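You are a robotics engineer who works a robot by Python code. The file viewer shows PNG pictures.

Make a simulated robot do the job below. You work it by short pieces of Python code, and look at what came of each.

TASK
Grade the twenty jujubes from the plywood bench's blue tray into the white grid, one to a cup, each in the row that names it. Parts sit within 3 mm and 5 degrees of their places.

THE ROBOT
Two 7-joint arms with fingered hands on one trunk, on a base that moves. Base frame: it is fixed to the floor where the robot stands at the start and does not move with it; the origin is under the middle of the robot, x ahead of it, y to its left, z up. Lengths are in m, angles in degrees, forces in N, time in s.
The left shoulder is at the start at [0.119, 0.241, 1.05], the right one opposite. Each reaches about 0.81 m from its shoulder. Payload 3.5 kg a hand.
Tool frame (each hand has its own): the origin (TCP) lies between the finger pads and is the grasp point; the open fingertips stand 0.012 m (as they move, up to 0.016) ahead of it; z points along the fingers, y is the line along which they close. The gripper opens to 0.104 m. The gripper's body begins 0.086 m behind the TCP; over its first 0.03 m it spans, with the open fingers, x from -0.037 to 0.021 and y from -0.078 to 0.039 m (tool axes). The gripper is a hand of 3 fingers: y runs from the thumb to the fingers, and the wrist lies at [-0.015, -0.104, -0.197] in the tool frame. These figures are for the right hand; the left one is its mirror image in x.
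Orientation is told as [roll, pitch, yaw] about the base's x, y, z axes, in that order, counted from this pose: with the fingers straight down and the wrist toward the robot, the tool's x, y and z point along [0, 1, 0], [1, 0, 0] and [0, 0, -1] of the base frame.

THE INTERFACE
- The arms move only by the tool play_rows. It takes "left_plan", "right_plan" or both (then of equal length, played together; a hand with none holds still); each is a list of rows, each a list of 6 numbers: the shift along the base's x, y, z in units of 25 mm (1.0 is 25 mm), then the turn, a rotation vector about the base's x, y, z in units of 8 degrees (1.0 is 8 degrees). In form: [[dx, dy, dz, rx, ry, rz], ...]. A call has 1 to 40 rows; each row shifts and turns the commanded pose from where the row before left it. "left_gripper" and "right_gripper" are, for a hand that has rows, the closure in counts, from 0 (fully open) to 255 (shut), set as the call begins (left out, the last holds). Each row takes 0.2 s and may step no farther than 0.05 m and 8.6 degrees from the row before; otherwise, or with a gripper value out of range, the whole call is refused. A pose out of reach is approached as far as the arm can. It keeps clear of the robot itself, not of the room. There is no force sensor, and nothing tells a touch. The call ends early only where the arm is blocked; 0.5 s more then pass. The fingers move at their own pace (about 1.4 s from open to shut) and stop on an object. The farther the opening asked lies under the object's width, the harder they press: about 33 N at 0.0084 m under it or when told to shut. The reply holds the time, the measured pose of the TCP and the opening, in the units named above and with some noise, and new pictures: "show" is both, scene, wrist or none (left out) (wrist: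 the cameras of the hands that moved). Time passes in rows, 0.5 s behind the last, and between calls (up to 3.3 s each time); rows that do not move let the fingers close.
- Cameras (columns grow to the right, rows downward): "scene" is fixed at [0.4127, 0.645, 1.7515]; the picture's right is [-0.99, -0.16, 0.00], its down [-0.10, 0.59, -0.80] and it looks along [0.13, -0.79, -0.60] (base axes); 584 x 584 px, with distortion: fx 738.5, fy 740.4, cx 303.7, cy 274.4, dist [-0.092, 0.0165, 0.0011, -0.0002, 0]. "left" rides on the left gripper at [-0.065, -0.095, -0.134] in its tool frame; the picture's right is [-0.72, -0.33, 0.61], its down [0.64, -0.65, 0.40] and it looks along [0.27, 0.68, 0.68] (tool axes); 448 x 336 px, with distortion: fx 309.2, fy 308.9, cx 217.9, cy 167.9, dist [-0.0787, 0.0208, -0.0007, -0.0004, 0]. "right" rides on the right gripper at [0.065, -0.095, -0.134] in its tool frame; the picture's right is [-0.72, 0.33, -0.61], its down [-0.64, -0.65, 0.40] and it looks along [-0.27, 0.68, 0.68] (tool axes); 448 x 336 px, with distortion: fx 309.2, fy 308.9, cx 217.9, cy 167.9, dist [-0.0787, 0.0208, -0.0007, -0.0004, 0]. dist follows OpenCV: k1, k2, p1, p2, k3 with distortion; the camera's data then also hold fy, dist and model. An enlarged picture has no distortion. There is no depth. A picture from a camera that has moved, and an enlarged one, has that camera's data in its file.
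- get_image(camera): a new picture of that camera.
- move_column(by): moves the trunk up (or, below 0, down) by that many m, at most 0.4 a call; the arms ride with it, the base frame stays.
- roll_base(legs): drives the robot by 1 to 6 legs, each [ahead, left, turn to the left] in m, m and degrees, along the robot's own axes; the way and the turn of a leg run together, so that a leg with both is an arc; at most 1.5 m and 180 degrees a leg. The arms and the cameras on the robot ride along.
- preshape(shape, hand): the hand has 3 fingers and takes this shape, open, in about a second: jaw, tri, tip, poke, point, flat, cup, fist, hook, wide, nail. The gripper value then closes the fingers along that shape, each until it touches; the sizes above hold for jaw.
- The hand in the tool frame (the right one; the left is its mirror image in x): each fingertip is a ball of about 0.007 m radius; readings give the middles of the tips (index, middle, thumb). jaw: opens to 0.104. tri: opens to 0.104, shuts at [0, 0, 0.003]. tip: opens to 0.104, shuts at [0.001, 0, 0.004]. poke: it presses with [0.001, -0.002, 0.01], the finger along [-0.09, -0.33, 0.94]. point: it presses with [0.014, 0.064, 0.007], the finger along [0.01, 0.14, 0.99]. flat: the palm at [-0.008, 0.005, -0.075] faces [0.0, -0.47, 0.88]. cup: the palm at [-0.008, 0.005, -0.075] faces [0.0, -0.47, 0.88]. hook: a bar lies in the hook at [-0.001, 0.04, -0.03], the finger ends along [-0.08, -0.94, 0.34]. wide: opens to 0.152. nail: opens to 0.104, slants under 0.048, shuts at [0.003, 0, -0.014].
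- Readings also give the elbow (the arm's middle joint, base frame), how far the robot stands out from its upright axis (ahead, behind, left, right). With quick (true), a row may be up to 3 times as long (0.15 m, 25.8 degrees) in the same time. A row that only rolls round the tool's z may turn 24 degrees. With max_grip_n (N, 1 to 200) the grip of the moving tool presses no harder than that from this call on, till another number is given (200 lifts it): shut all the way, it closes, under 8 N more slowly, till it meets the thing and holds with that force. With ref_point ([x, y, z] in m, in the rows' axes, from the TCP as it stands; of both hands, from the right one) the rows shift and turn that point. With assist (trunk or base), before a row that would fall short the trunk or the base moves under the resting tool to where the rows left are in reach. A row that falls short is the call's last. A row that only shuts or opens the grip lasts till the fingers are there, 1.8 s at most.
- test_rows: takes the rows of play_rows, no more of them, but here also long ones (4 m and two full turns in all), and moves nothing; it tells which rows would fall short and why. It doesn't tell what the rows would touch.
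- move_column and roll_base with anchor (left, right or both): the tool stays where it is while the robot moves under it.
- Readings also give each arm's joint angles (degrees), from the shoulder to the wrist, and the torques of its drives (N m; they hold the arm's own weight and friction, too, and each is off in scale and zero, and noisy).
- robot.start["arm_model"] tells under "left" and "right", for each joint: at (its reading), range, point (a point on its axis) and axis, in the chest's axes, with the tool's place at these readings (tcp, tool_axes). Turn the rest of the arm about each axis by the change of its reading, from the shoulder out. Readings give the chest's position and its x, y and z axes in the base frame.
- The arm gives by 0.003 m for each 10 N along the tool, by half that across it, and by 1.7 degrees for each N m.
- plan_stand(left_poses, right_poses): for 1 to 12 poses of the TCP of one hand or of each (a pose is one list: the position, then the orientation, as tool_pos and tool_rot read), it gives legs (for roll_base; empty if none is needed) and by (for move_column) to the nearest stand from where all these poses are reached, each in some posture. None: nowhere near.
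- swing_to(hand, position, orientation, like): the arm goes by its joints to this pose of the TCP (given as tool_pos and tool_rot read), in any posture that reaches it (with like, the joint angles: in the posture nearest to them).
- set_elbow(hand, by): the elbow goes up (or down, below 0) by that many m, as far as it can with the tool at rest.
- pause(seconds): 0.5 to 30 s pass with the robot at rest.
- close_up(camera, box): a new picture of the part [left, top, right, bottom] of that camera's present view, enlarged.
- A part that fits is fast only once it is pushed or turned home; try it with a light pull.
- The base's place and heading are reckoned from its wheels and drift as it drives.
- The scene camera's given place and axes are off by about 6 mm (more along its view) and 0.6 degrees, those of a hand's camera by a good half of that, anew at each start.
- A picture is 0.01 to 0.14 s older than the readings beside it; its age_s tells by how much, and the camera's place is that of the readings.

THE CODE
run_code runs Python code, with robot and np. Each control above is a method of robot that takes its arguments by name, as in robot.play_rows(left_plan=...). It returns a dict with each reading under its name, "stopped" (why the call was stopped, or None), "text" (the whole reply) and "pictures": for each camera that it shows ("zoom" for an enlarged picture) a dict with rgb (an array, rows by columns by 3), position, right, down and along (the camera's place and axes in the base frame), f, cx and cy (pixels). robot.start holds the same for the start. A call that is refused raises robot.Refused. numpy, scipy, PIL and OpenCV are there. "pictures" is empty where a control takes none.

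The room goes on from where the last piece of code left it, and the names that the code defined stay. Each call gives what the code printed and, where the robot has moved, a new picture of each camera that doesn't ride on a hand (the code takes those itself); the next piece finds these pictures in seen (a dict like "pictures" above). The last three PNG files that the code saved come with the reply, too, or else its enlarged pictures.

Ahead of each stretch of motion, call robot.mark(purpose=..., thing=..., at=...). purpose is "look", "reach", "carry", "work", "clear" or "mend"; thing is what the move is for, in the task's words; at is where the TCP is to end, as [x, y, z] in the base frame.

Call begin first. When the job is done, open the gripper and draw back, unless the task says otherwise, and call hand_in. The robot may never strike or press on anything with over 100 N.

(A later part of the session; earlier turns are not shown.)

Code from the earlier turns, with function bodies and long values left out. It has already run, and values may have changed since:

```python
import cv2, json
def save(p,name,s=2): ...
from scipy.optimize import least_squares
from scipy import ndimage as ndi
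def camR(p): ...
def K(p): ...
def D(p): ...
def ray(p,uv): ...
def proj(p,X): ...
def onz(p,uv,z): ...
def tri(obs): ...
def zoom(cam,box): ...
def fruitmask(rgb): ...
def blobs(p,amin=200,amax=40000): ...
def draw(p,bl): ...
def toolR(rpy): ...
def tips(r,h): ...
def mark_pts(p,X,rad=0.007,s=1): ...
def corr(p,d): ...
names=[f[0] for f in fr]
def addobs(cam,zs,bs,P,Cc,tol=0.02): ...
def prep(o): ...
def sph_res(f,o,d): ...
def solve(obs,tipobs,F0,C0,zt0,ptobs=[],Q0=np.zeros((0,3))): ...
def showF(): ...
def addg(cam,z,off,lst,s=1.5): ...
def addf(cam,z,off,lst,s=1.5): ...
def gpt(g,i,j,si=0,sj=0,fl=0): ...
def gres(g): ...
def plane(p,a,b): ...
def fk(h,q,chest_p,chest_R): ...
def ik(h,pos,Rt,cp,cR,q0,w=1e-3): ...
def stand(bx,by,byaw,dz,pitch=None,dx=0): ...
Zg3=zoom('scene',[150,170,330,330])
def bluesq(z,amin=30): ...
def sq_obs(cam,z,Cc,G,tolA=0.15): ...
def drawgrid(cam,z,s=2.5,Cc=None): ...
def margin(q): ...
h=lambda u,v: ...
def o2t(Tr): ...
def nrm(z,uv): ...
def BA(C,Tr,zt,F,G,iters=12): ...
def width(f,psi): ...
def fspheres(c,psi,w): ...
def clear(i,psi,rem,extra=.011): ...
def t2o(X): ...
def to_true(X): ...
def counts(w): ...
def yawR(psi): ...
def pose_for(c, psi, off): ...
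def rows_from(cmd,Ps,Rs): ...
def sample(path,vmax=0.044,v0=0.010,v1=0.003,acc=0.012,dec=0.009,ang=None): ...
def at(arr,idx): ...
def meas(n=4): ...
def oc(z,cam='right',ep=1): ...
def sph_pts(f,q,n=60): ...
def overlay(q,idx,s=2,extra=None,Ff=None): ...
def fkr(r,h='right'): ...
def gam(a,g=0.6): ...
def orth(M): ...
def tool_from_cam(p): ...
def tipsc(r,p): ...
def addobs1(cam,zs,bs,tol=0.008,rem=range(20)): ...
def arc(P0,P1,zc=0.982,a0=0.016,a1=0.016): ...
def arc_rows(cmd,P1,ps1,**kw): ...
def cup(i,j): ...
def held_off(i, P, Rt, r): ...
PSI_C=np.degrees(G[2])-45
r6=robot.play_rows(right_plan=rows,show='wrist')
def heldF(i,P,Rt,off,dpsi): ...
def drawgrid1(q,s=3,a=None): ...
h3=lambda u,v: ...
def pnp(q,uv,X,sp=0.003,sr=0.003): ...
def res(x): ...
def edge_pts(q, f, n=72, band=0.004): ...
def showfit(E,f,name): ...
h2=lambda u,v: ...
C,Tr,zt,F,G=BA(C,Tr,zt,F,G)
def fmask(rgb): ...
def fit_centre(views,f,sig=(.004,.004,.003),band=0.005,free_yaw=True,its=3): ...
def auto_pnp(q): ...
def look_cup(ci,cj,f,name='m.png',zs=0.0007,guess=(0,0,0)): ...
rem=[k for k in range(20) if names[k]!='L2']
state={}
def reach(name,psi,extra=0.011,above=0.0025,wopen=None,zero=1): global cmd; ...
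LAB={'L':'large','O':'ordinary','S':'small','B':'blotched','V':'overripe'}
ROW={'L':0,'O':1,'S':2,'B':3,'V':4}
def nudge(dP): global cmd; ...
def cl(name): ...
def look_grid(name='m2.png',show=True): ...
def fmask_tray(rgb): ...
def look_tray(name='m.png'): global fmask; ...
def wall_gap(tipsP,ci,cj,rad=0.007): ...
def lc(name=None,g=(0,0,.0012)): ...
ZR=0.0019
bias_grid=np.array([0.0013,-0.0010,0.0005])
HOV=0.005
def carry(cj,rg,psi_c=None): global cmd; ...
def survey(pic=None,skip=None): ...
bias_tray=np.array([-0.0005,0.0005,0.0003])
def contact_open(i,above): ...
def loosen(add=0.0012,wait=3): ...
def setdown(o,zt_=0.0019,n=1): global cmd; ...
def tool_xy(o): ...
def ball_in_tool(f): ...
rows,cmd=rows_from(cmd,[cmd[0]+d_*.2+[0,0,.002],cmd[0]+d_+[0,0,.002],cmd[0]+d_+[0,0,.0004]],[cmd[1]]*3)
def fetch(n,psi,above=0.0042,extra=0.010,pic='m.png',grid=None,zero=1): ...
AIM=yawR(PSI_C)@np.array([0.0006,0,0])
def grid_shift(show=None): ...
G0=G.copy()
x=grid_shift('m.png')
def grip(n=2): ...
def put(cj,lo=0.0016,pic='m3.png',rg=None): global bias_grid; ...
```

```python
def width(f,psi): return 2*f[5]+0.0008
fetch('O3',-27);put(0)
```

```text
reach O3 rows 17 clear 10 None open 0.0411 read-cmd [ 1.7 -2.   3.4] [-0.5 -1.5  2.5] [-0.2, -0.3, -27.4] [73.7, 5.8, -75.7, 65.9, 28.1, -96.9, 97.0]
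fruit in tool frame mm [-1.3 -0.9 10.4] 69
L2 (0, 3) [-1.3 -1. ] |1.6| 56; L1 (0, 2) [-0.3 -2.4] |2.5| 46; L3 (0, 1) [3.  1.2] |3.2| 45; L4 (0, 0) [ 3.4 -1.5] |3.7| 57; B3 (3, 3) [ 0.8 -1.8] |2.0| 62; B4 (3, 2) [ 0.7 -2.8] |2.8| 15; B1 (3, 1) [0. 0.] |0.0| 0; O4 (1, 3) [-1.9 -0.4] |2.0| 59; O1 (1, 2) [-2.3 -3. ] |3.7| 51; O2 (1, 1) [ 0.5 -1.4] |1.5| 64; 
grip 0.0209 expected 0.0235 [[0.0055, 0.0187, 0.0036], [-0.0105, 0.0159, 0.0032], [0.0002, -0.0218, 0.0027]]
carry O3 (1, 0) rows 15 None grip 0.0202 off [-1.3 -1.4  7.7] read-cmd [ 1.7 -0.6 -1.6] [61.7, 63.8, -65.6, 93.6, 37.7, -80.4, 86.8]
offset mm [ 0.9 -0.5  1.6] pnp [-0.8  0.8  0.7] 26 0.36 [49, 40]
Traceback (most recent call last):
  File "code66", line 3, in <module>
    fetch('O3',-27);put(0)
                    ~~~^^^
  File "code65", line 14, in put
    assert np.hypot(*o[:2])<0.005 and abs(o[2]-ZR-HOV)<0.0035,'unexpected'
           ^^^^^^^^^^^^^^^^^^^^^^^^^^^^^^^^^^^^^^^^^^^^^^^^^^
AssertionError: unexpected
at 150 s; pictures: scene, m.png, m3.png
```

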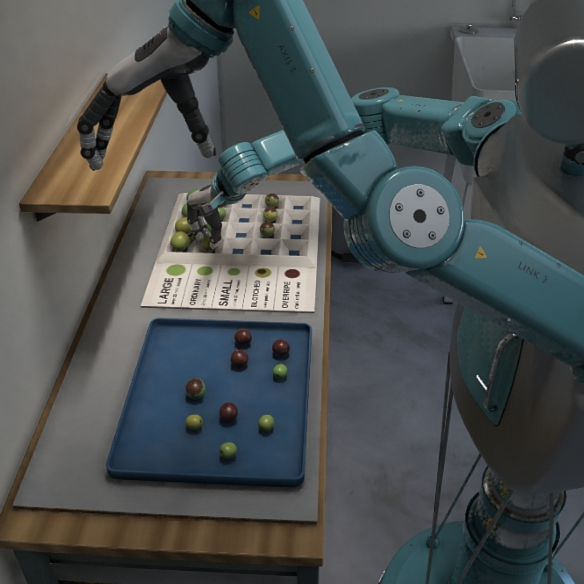

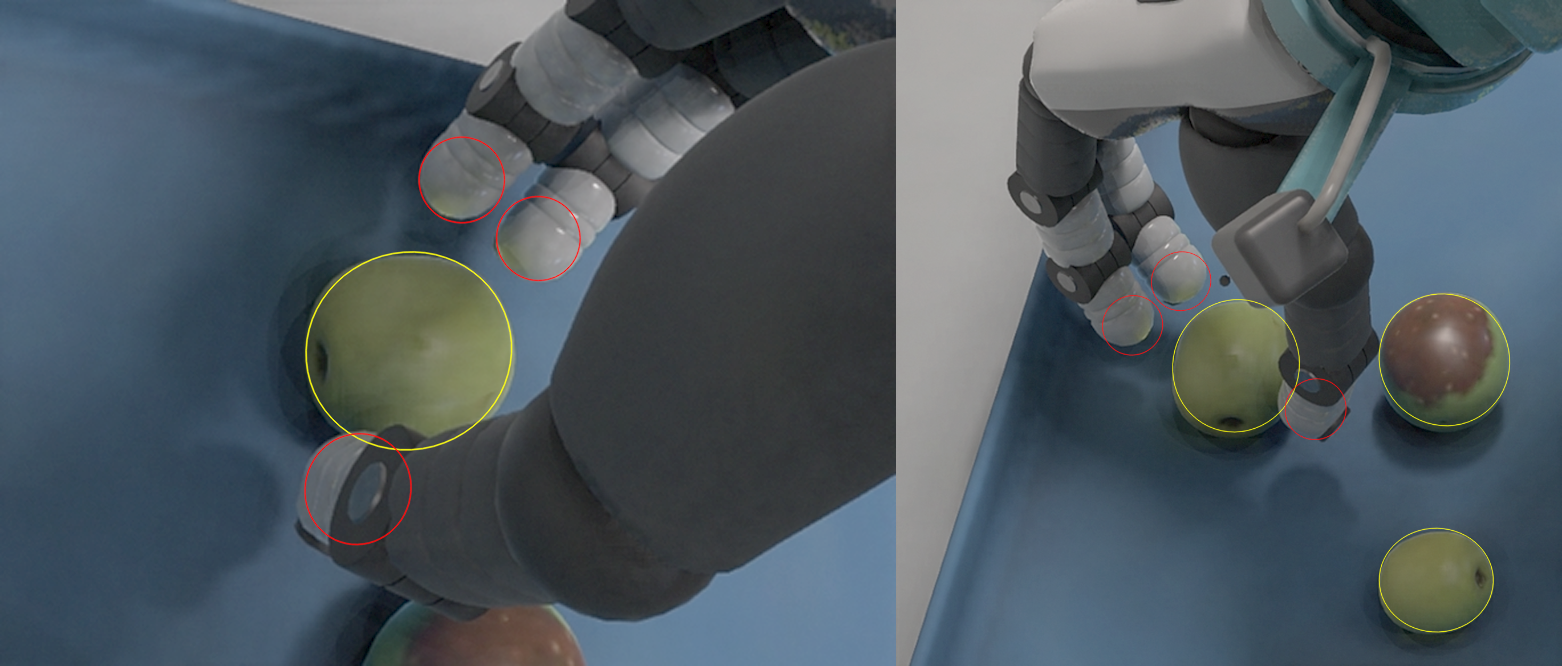

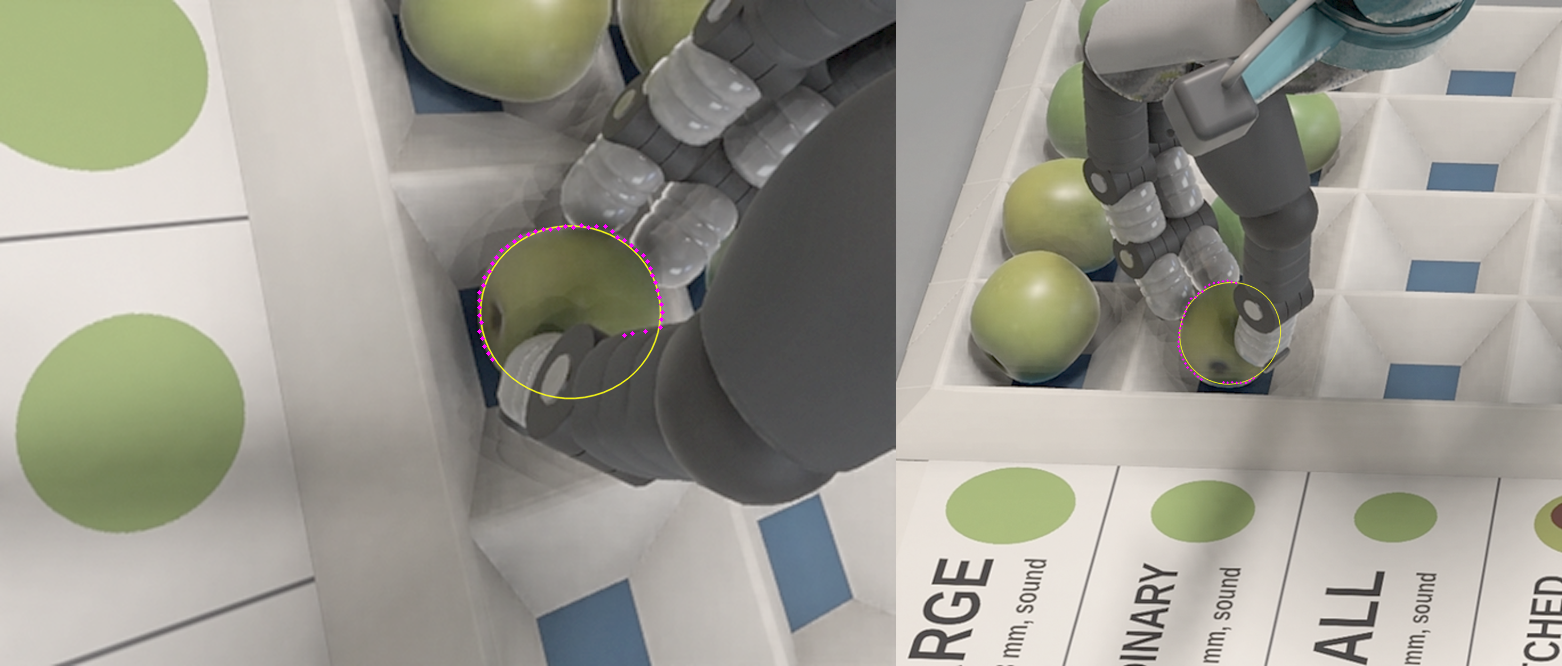

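```python
state['off'][2]=0.0102
loosen(0.0016,wait=2);o=lc('m3.png',(0,0,ZR));survey()
def carry(cj,rg,psi_c=None):
    global cmd
    i=state['i'];n=names[i];ci=ROW[n[0]];psi_c=PSI_C if psi_c is None else psi_c
    off=cmd[1].T@(t2o(F[i,:3])-(cmd[0]-bias_tray));off=0.2*off+0.8*state['seen']
    ft_=np.array(rg['right_fingertips']);R_=F[i,5]+.007
    off[1]=0.5*(ft_[:2,1].mean()-np.sqrt(R_**2-.0085**2)+ft_[2,1]+R_)
    Pp,ps=pose_for(cup(ci,cj)+[0,0,F[i,5]+ZR],psi_c,off)
    rows,c,Ps=arc_rows(cmd,Pp+bias_grid+[0,0,HOV],ps,a0=0.016,a1=0.014)
    tx=robot.test_rows(right_plan=rows)['text'];assert 'every row is in reach' in tx,tx
    robot.mark(purpose='carry',thing=LAB[n[0]]+' jujube to the '+LAB[n[0]].upper()+' row',at=[float(x) for x in Pp])
    r=robot.play_rows(right_plan=rows,show='wrist');cmd=c
    f=F[i].copy();f[3]+=np.radians(psi_c-state['psi'])
    state.update(r=r,cup=(ci,cj),f=f,off=off)
    if i in rem: rem.remove(i)
    print('carry',n,(ci,cj),'rows',len(rows),r['stopped'],'grip',r['right_grip_width'],'off',np.round(off*1000,1),'read-cmd',np.round((np.array(r['right_tool_pos'])-c[0])*1000,1),r['right_joint angles'])
    return r
assert np.hypot(*o[:2])<0.0024
cl('B2');print(bias_grid)
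fetch('B2',10,grid='m2.png')
```

```text
loosen 0.0272 0.0277 [[0.0057, 0.0192, 0.0044], [-0.0109, 0.0212, 0.003], [-0.0001, -0.022, 0.0032]]
offset mm [ 0.8 -1.4  0.7] pnp [-0.7  0.4  1. ] 27 0.33 [52, 39]
 hand view L4 [ 3.1 -1.8] 62;
B2 best 45 [(-30, 20), (-20, 21), (-10, 24), (0, 27), (10, 30), (20, 30), (30, 30), (40, 30), (50, 27), (60, 23), (70, 20), (80, 18)]
[0.0002 0.0002 0.0005]
reach B2 rows 16 clear 30 None open 0.0396 read-cmd [ 2.8 -2.3  1.6] [ 2.3 -4.1  1.4] [0.0, -0.3, 9.7] [70.0, 23.4, -77.5, 95.0, 30.5, -83.1, 74.9]
fruit in tool frame mm [ 0.4 -3.5  9.3] 69
L2 (0, 3) [-1.2 -1. ] |1.6| 56; L1 (0, 2) [-0.3 -2.3] |2.3| 46; L3 (0, 1) [3.1 1.1] |3.2| 45; L4 (0, 0) [ 3.5 -1.5] |3.8| 57; B3 (3, 3) [ 1.3 -2.4] |2.8| 34; B4 (3, 2) [ 0.  -3.8] |3.8| 25; B1 (3, 1) [0. 0.] |0.0| 0; O4 (1, 3) [-2.  -0.1] |2.0| 59; O1 (1, 2) [-2.3 -2.9] |3.7| 52; O2 (1, 1) [ 0.5 -1.2] |1.3| 55; O3 (1, 0) [ 0.3 -0.4] |0.5| 62; 
Traceback (most recent call last):
  File "code67", line 22, in <module>
    fetch('B2',10,grid='m2.png')
    ~~~~~^^^^^^^^^^^^^^^^^^^^^^^
  File "code63", line 4, in fetch
    s=state['seen'];assert r['stopped'] is None and abs(s[0]+.0015)<.003 and abs(s[1])<.0035,'not centred'
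                           ^^^^^^^^^^^^^^^^^^^^^^^^^^^^^^^^^^^^^^^^^^^^^^^^^^^^^^^^^^^^^^^^^
AssertionError: not centred
at 156 s; pictures: scene, m3.png, m.png, m2.png
```

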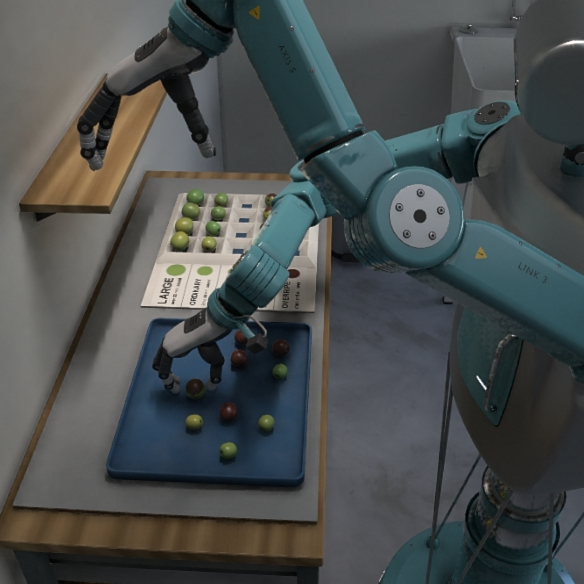

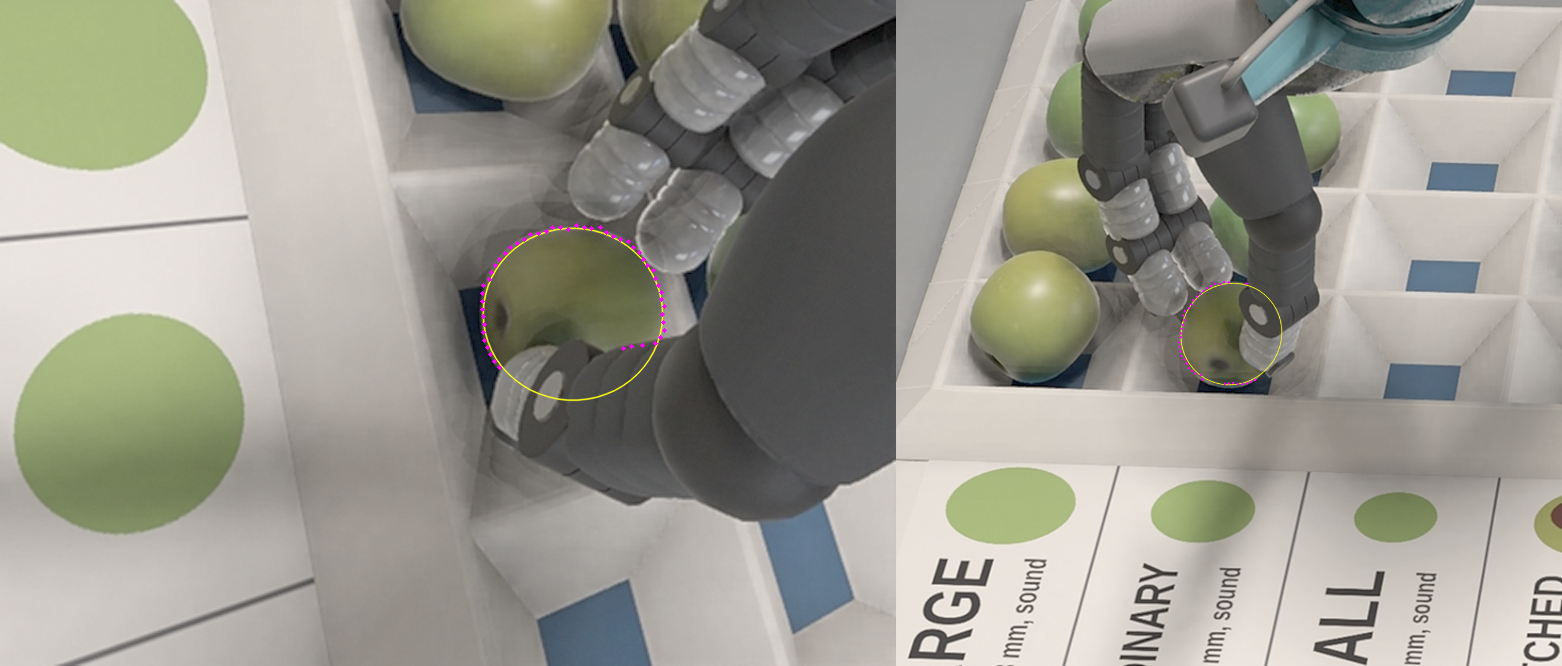

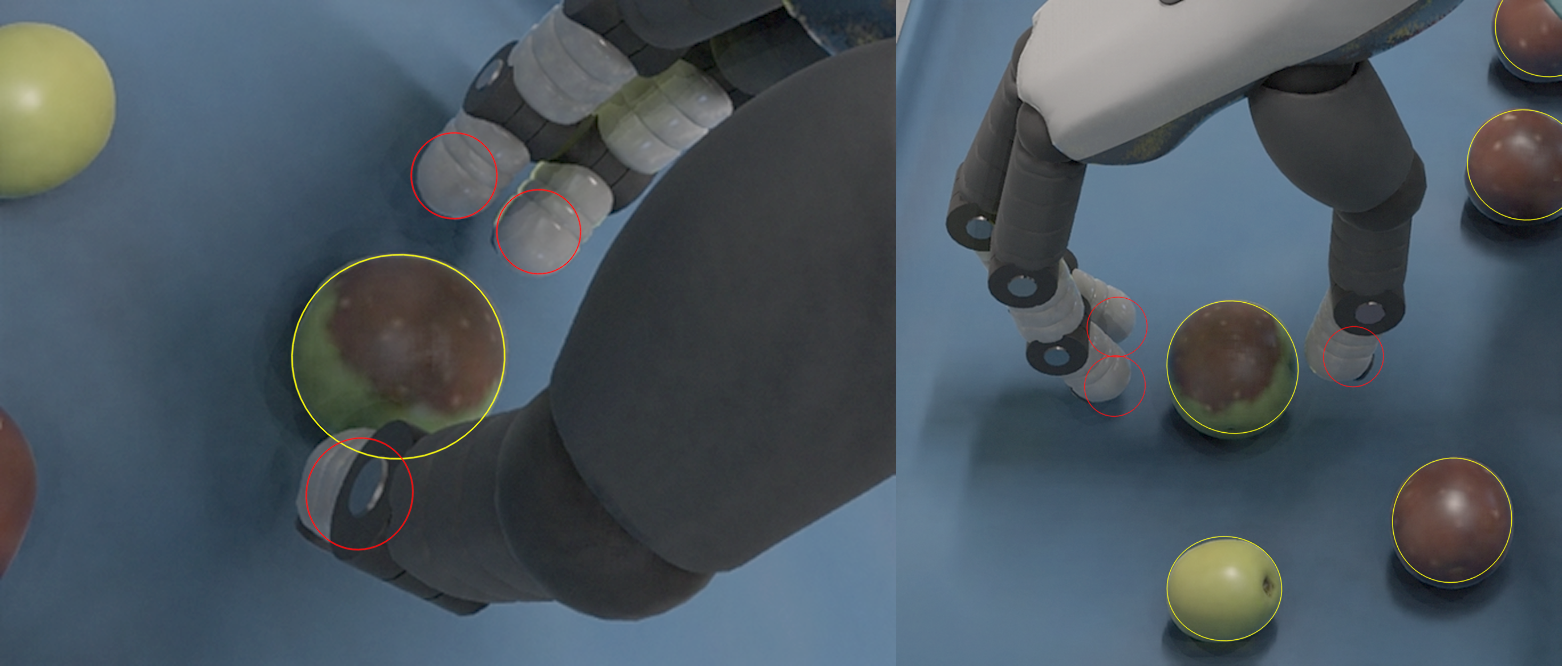

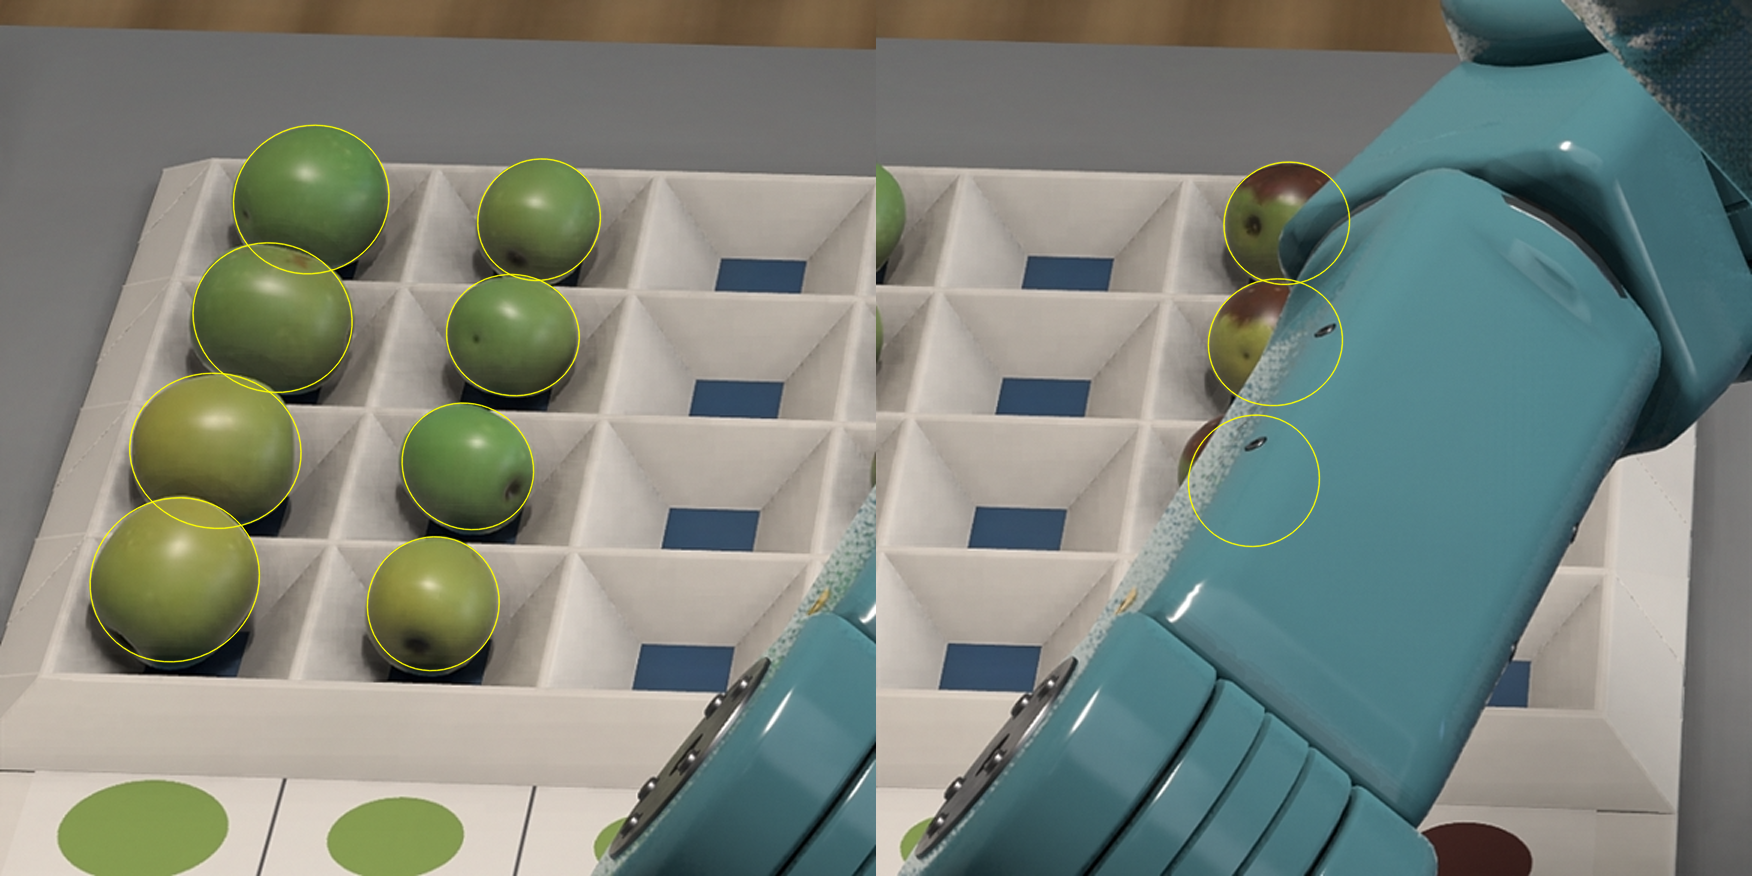

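```python
def grip(n=2):
    global cmd
    want=np.array([-0.0018,-0.0008,state.get('above',0.0042)+0.0035]);e=state['seen']-want;rows=[[0.]*6]
    if np.linalg.norm(e)>0.0022:
        sh=0.7*e;state['seen']=state['seen']-0.9*e
        rows,cmd=rows_from(cmd,[cmd[0]+cmd[1]@sh]*4,[cmd[1]]*4);print('shift',np.round(sh*1000,1))
    r=robot.play_rows(right_plan=rows,right_gripper=255,max_grip_n=n)
    w=2*F[state['i'],5]-0.006
    print('grip',r['right_grip_width'],'expected',round(w,4),r['right_fingertips'])
    assert abs(r['right_grip_width']-w)<0.0045,'grip width unexpected'
    return r
def fetch(n,psi,above=0.0042,extra=0.010,pic='m.png',grid=None,zero=1):
    r=reach(n,psi,extra=extra,above=above,zero=zero);state['above']=above;look_tray(pic);g_=look_grid(grid or 'm2.png',show=grid is not None)
    s=state['seen'];assert r['stopped'] is None and abs(s[0]+.0015)<.004 and abs(s[1])<.0045,'not centred'
bias_tray=np.array([-0.001,0.0012,-0.0003])
put(0)
for n in ('V1','V2','V3','V4'): cl(n)
```

```text
shift [ 1.5 -1.9  1.1]
grip 0.0244 expected 0.0239 [[0.0068, 0.019, 0.004], [-0.0114, 0.0212, 0.0035], [-0.0005, -0.0198, 0.0032]]
carry B2 (3, 0) rows 15 None grip 0.0254 off [-1.7  1.   7.7] read-cmd [ 0.3 -1.7  0.3] [50.6, 81.3, -64.7, 122.1, 36.7, -82.5, 102.0]
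offset mm [-2.1  0.8  7.4] pnp [ 0.1 -0.4  0.3] 40 0.4 [47, 41]
offset mm [-0.6  1.3  2.9] pnp [-1.1 -0.1  1.7] 33 0.46 [47, 41]
loosen 0.029 0.0272 [[0.0062, 0.0208, 0.0047], [-0.0111, 0.0218, 0.0027], [-0.0002, -0.021, 0.0027]]
offset mm [-0.7  1.5  3. ] pnp [-1.7 -0.3  1.5] 34 0.42 [49, 42]
 hand view L2 [-0.3 -2.2] 48; hand view O1 [-2.7 -2.6] 66; hand view O2 [-0.3 -1.1] 72; hand view O3 [-0.3 -1.3] 72;
V1 best -61 [(-30, 20), (-20, 19), (-10, 19), (0, 20), (10, 22), (20, 23), (30, 19), (40, 14), (50, 10), (60, 7), (70, 4), (80, 3)]
V2 best 59 [(-30, 19), (-20, 19), (-10, 19), (0, 18), (10, 18), (20, 20), (30, 21), (40, 19), (50, 14), (60, 11), (70, 8), (80, 6)]
V3 best 71 [(-30, 12), (-20, 16), (-10, 21), (0, 26), (10, 25), (20, 22), (30, 21), (40, 22), (50, 19), (60, 14), (70, 10), (80, 7)]
V4 best 9 [(-30, 18), (-20, 15), (-10, 11), (0, 8), (10, 7), (20, 7), (30, 8), (40, 6), (50, 6), (60, 6), (70, 9), (80, 12)]
at 162 s; pictures: scene, m2.png, m3.png
```

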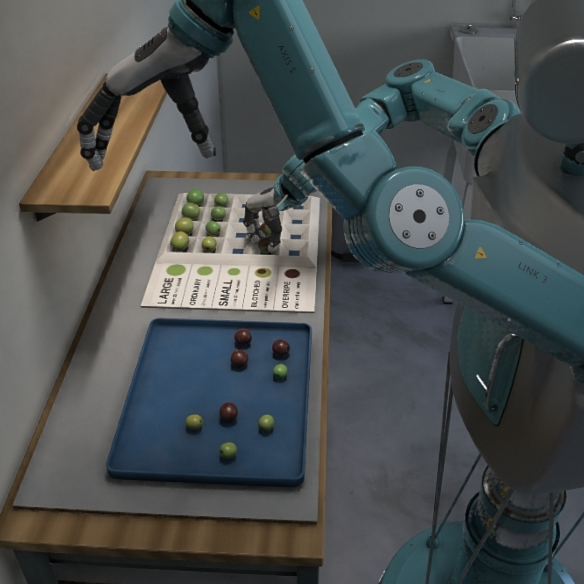

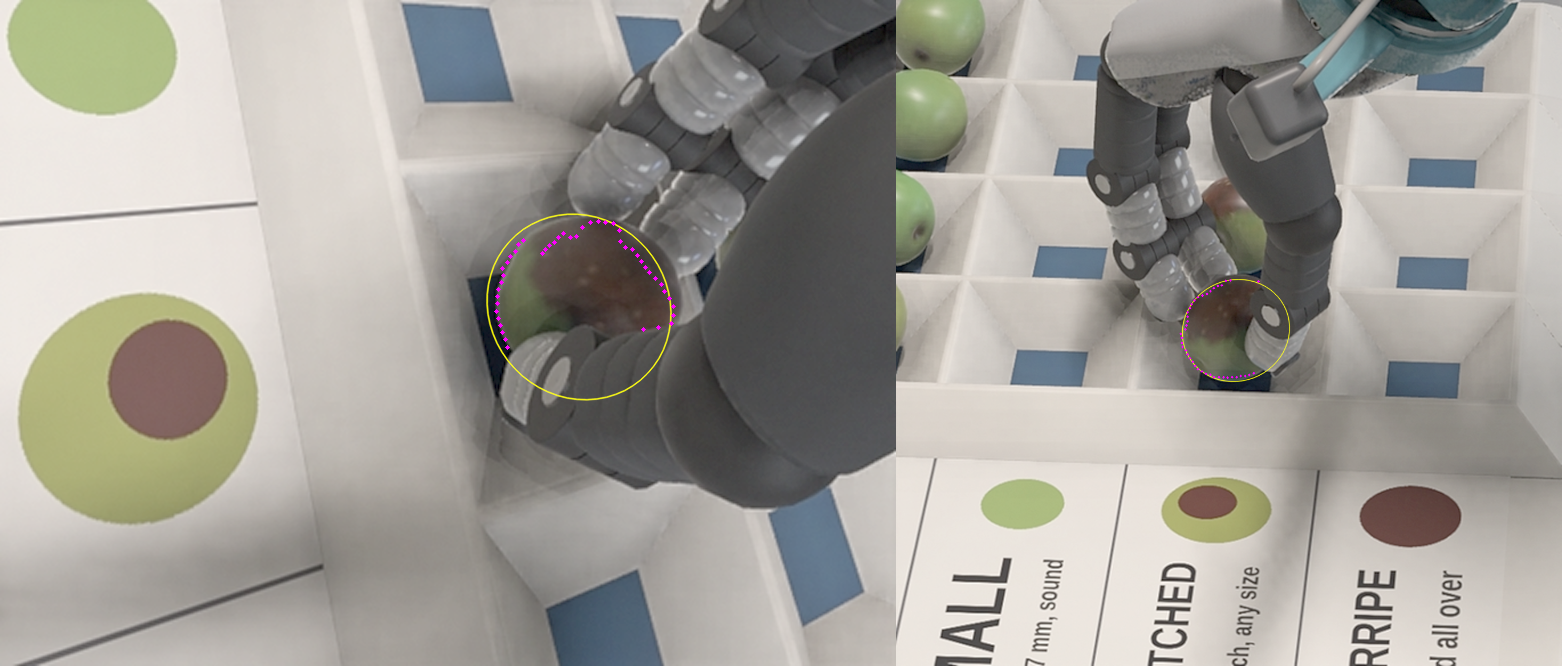

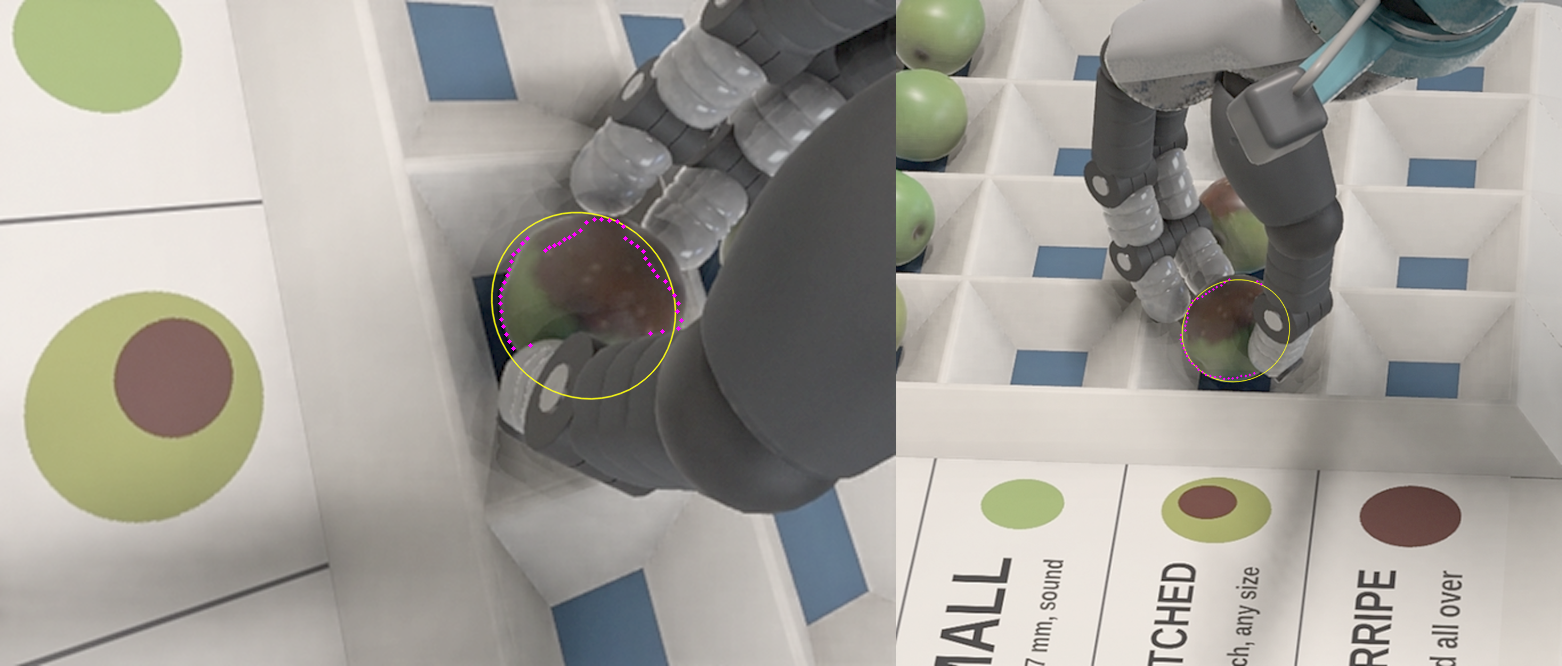

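```python
def fmask_cup(rgb):
    a=cv2.GaussianBlur(rgb.astype(np.float32),(0,0),1.0);R,Gc,B=a[...,0],a[...,1],a[...,2]
    return ((Gc>1.15*B+1)&(Gc>0.97*R))|((R>1.17*B+1.5)&(R>1.09*Gc))|(R>1.3*B+2)
fmask=fmask_cup
def edge_pts(q,f,n=72,band=0.004):
    m=fmask(q['rgb']).astype(np.float32);u=sph_pts(f,q,n+1)[:-1];c=u.mean(0);out=[]
    a=cv2.GaussianBlur(q['rgb'].astype(np.float32),(0,0),0.8)
    b=band/f[5];N=61;step=2*band/(N-1)
    for p in u:
        t=np.linspace(1-b,1+b,N);P=c+(p-c)*t[:,None]
        v=ndi.map_coordinates(m,[P[:,1],P[:,0]],order=1,cval=-1)
        if v.min()<0 or v[0]<.5 or v[-1]>.5: continue
        k=np.nonzero(v>.5)[0].max()
        px=np.log(np.array([ndi.map_coordinates(a[...,ch],[P[:,1],P[:,0]],order=1) for ch in range(3)]).T+12)
        g=np.linalg.norm(np.diff(px,axis=0),axis=1)
        lo,hi=max(0,k-int(.0008/step)),min(N-1,k+int(.0016/step)+1)
        kk=lo+int(g[lo:hi].argmax());out.append(P[kk]*.5+P[kk+1]*.5)
    return np.array(out).reshape(-1,2)
def fit_centre(views,f,sig=(.004,.004,.003),band=0.005,free_yaw=True,its=3):
    f=f.copy();c0=f[:3].copy();y0=f[3]
    for it in range(its):
        E=[(q,edge_pts(q,f,band=band)) for q in views];Dd=[(q['position'],ray(q,e)) for q,e in E if len(e)>3]
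        def res(x):
            g=f.copy();g[:4]=x[:4]
            return np.concatenate([(sph_res(g,o,d)+x[4+k])/0.0005 for k,(o,d) in enumerate(Dd)]+[(x[:3]-c0)/np.array(sig),[(x[3]-y0)/(0.5 if free_yaw else .01)],(x[4:]+.0001)/.0002])
        x=least_squares(res,np.r_[f[:4],[0.]*len(Dd)],loss='cauchy',x_scale=np.r_[.001,.001,.001,.2,[.001]*len(Dd)]).x;f[:4]=x[:4]
    return f,E
o=lc('m3.png',(0,0,ZR));survey('m2.png')
```

```text
offset mm [ 0.4 -2.2  0.8] pnp [-1.7 -0.3  1.5] 34 0.42 [52, 44]
 hand view L2 [-0.7 -1.6] 51; hand view O1 [-3.8 -2. ] 67; hand view O2 [-0.8  0.1] 72; hand view O3 [-0.9 -0.4] 72;
at 162 s; pictures: m3.png, m2.png
```

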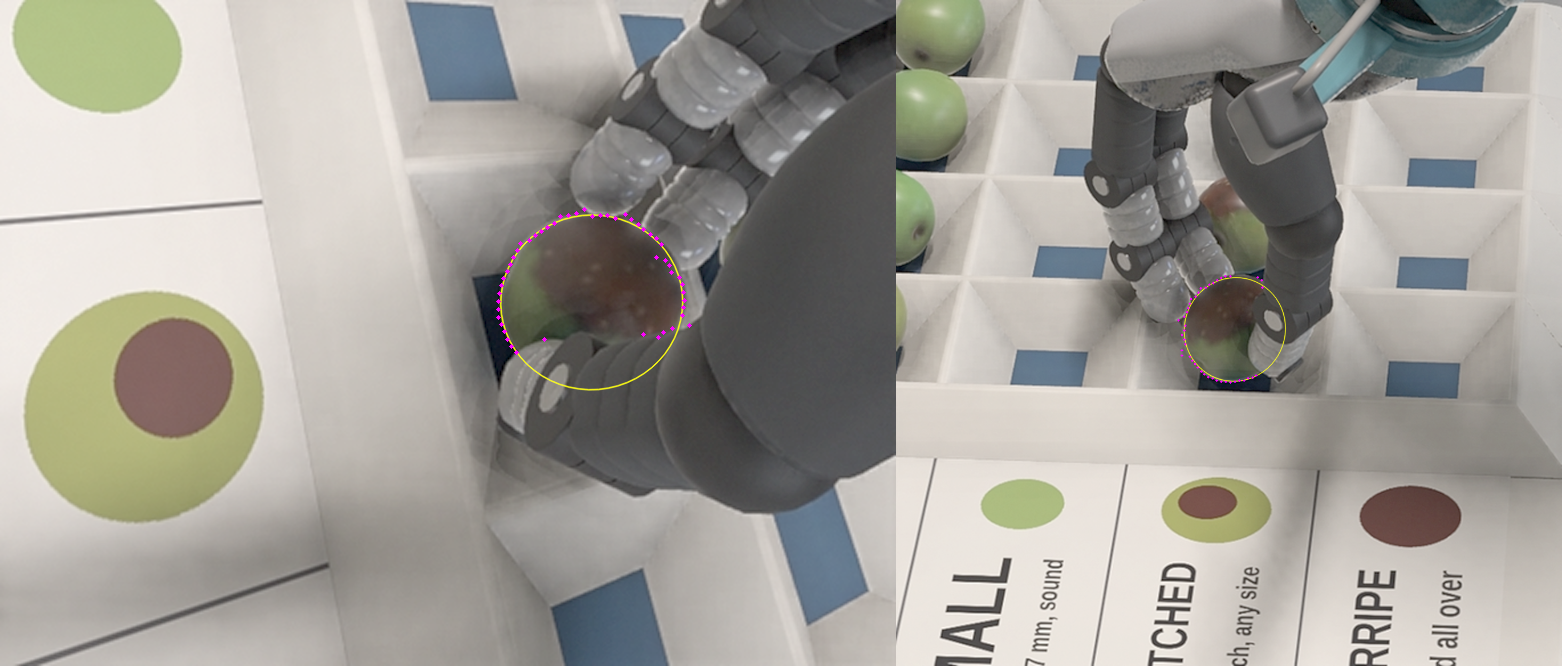

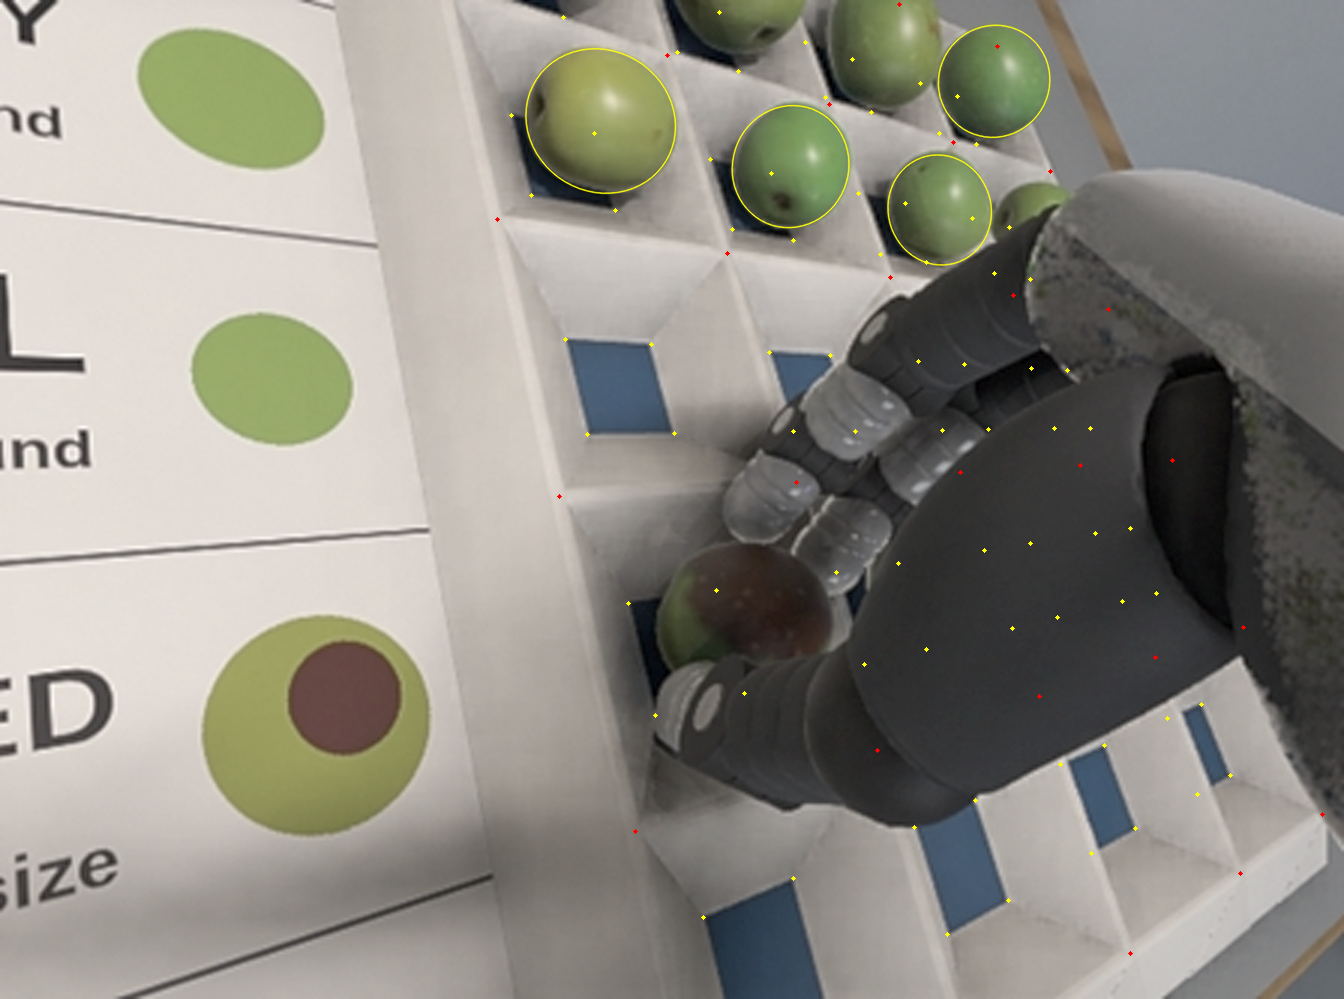

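```python
PSI_A=np.degrees(G[2])-45;PSI_B=np.degrees(G[2])+45
def dry(seq):
    c=cmd;rows=[]
    for P,ps in seq:
        r_,c,_=arc_rows(c,np.array(P),ps);rows+=r_
    print(len(rows),robot.test_rows(right_plan=rows)['text'])
dry([(t2o(F[2,:3])+[0,0,.008],25),(t2o(cup(4,3))+[0,0,.025],PSI_B)])
dry([(t2o(F[2,:3])+[0,0,.008],25),(t2o(cup(4,0))+[0,0,.025],PSI_B)])
r_=robot.get_image(camera='scene')
c_p=np.array(r6['chest position']);c_R=np.array(r6['chest axes']).T
for cj in (0,3):
    q_,e,pts=ik('right',t2o(cup(4,cj))+[0,0,.025],yawR(PSI_B),c_p,c_R,np.array([40,70,-40,110,50,-50,20.]),w=0.02);print(np.round(q_),e,pts[3],pts[5])
```

```text
30 every row is in reach
right fingertips at the last pose, as now bent (base frame): [[0.633, -0.673, 0.914], [0.647, -0.683, 0.915], [0.611, -0.71, 0.915]]
26 every row is in reach
right fingertips at the last pose, as now bent (base frame): [[0.615, -0.506, 0.914], [0.629, -0.516, 0.915], [0.594, -0.543, 0.915]]
[ 52. 101. -76. 111. 117. -28. -47.] 7.694204382669115e-05 [ 0.3278 -0.7013  1.2583] [ 0.5526 -0.6161  1.1151]
[ 59.  98. -85.  74. 148. -52. -89.] 8.224172256572447e-05 [ 0.3349 -0.7007  1.2423] [ 0.5701 -0.7833  1.1151]
at 162 s; pictures: scene
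```

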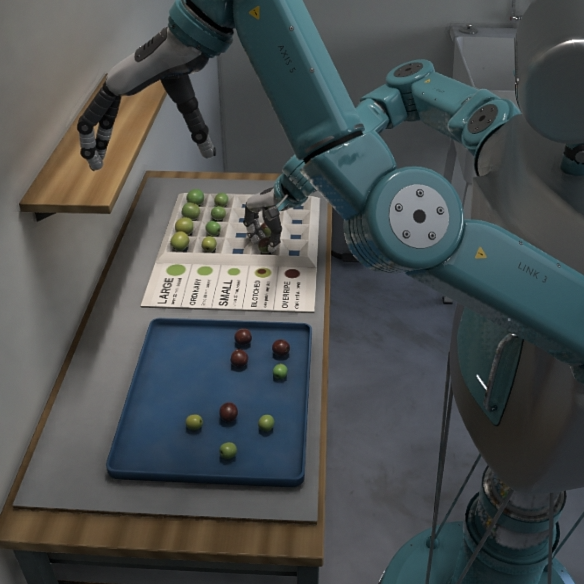

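```python
PSI_C=PSI_B;AIM=yawR(PSI_C)@np.array([0.0003,0,0])
fetch('V1',25,above=0.0046)
rg=grip(2);r=carry(3,rg);o=lc('m3.png',(0,0,ZR+HOV))
```

```text
reach V1 rows 15 clear 21 None open 0.037 read-cmd [ 0.1  0.5 -1.8] [ 1.6  0.5 -2.1] [0.1, 0.1, 24.8] [60.4, 52.9, -72.9, 121.3, 34.4, -70.4, 61.0]
fruit in tool frame mm [-3.1 -0.2  5.7] 59
L2 (0, 3) [-1.3 -0.4] |1.4| 56; L1 (0, 2) [-0.6 -1.4] |1.5| 46; L3 (0, 1) [2.9 2.6] |3.9| 43; L4 (0, 0) [ 3.  -0.5] |3.0| 57; B3 (3, 3) [ 0.7 -1.7] |1.8| 60; B4 (3, 2) [ 0.4 -2.5] |2.6| 49; B1 (3, 1) [ 4.8 -2.8] |5.6| 58; O4 (1, 3) [-2.1  0.5] |2.2| 58; O1 (1, 2) [-2.3 -2.5] |3.4| 49; O2 (1, 1) [ 0.3 -0.1] |0.3| 54; O3 (1, 0) [0.2 1.2] |1.2| 61; B2 (3, 0) [0. 0.] |0.0| 0; 
shift [-0.9  0.4 -1.7]
grip 0.0201 expected 0.0206 [[0.0055, 0.0158, 0.0052], [-0.0112, 0.0179, 0.0046], [0.0001, -0.0206, 0.0033]]
carry V1 (4, 3) rows 15 None grip 0.0201 off [-1.7 -0.9  8.2] read-cmd [ 0.1 -1.6  0.4] [67.2, 98.6, -91.0, 74.2, 145.8, -52.8, -86.8]
offset mm [ 1.4 -2.2  5.6] pnp [-1.3  0.9  0.5] 21 0.11 [48, 36]
at 170 s; pictures: scene, m.png, m3.png
```

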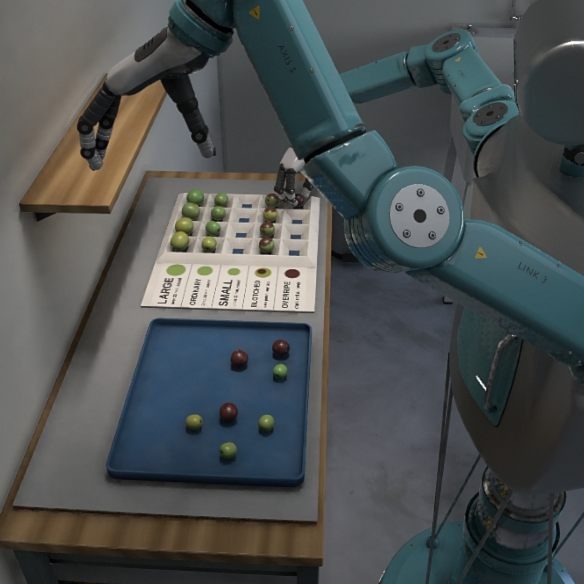

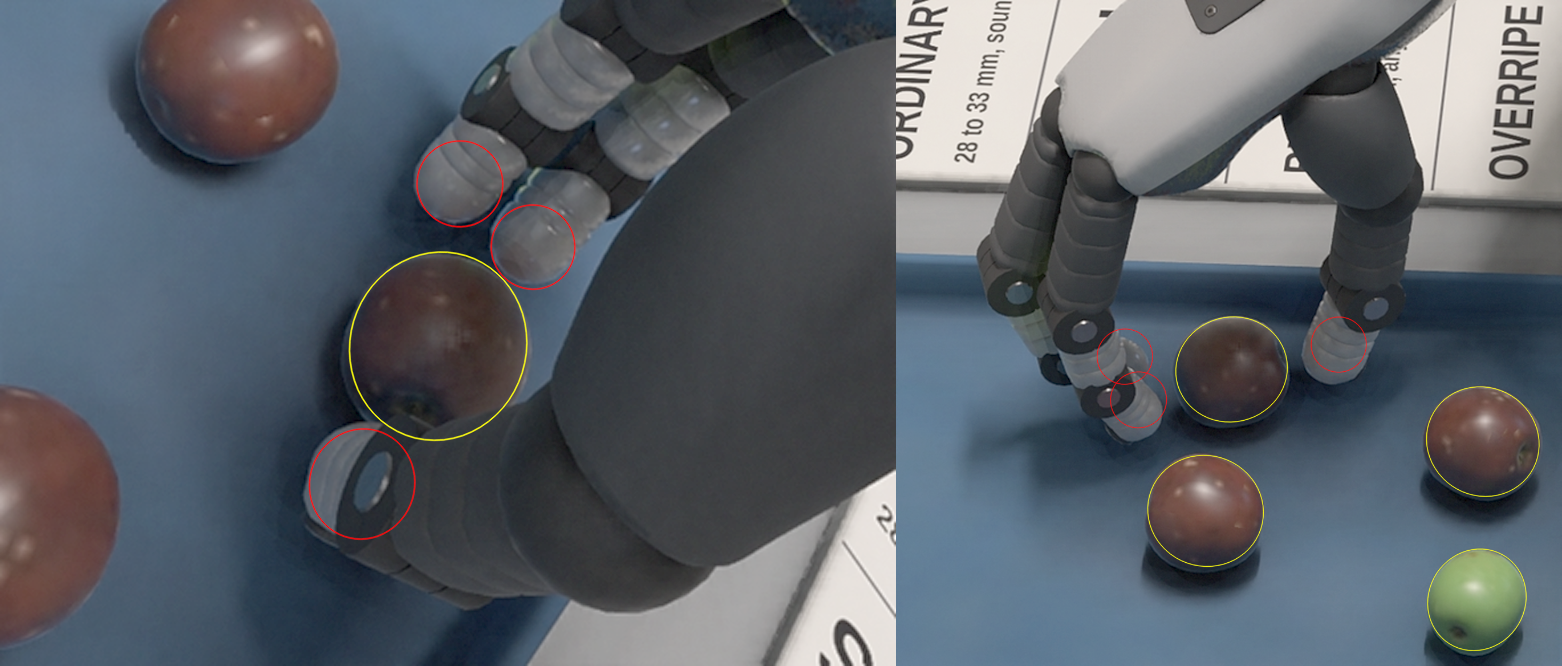

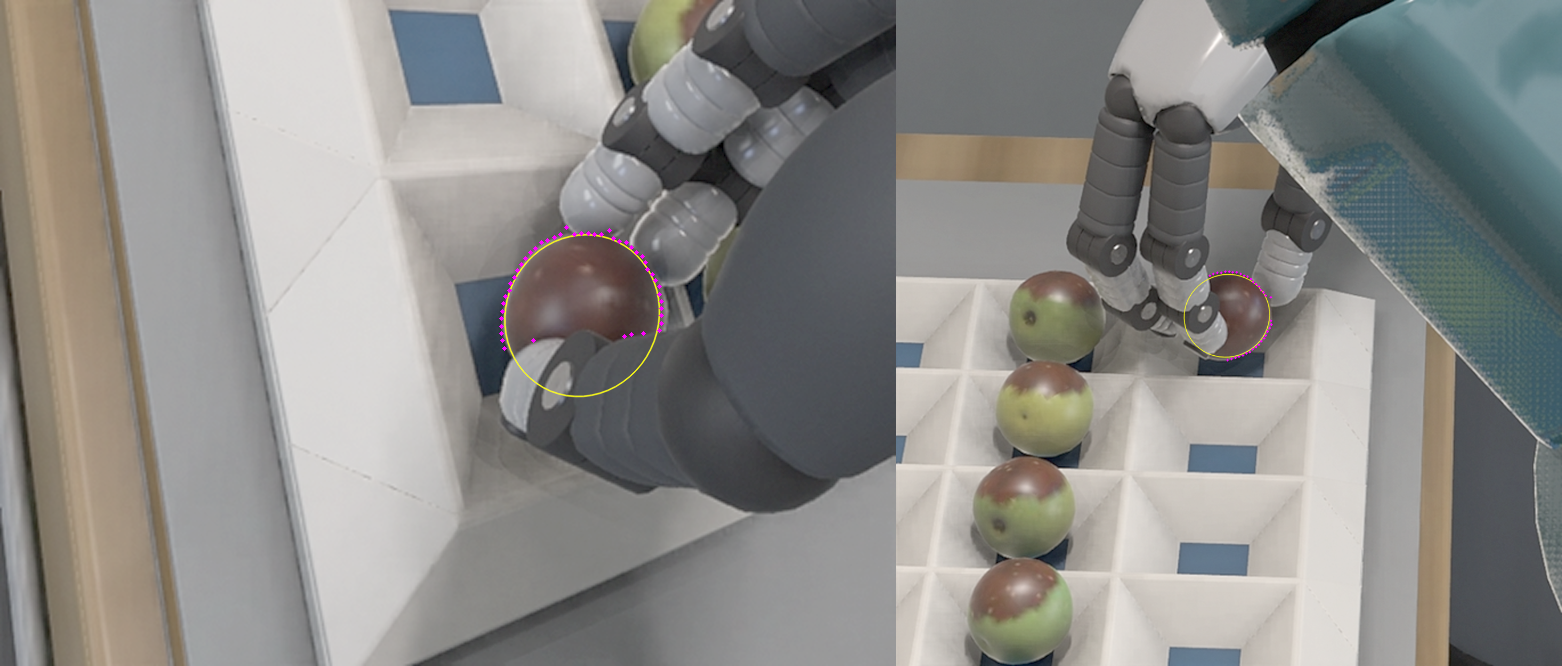

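```python
for k in range(20):
    if names[k][0]=='V': F[k,5]+=0.0003;F[k,4]+=0.0003;F[k,2]+=0.0
state['f'][4:]+=0.0003
o[2]-=0.0003
o2=o-AIM;bias_grid[:2]-=0.4*o2[:2];o2[:2]*=0.8
setdown(o2,zt_=0.0010,n=2);o=lc('m2.png',(0,0,.001))
assert np.hypot(*o[:2])<0.0022
loosen(0.0013,wait=2);o=lc('m3.png',(0,0,.001));survey('m.png')
```

```text
offset mm [ 0.4 -0.1  1.2] pnp [-1.4  0.4  0.2] 20 0.26 [46, 37]
loosen 0.0255 0.0242 [[0.0064, 0.0184, 0.0041], [-0.0107, 0.0202, 0.0042], [-0.0012, -0.0219, 0.0035]]
offset mm [ 1.4 -0.7  1. ] pnp [-2.   0.4  0.6] 19 0.36 [48, 40]
 hand view L4 [ 4.5 -2.2] 62; hand view B1 [ 0.9 -4.8] 72; hand view O3 [-1.3 -3.6] 58;
at 172 s; pictures: scene, m2.png, m3.png, m.png
```

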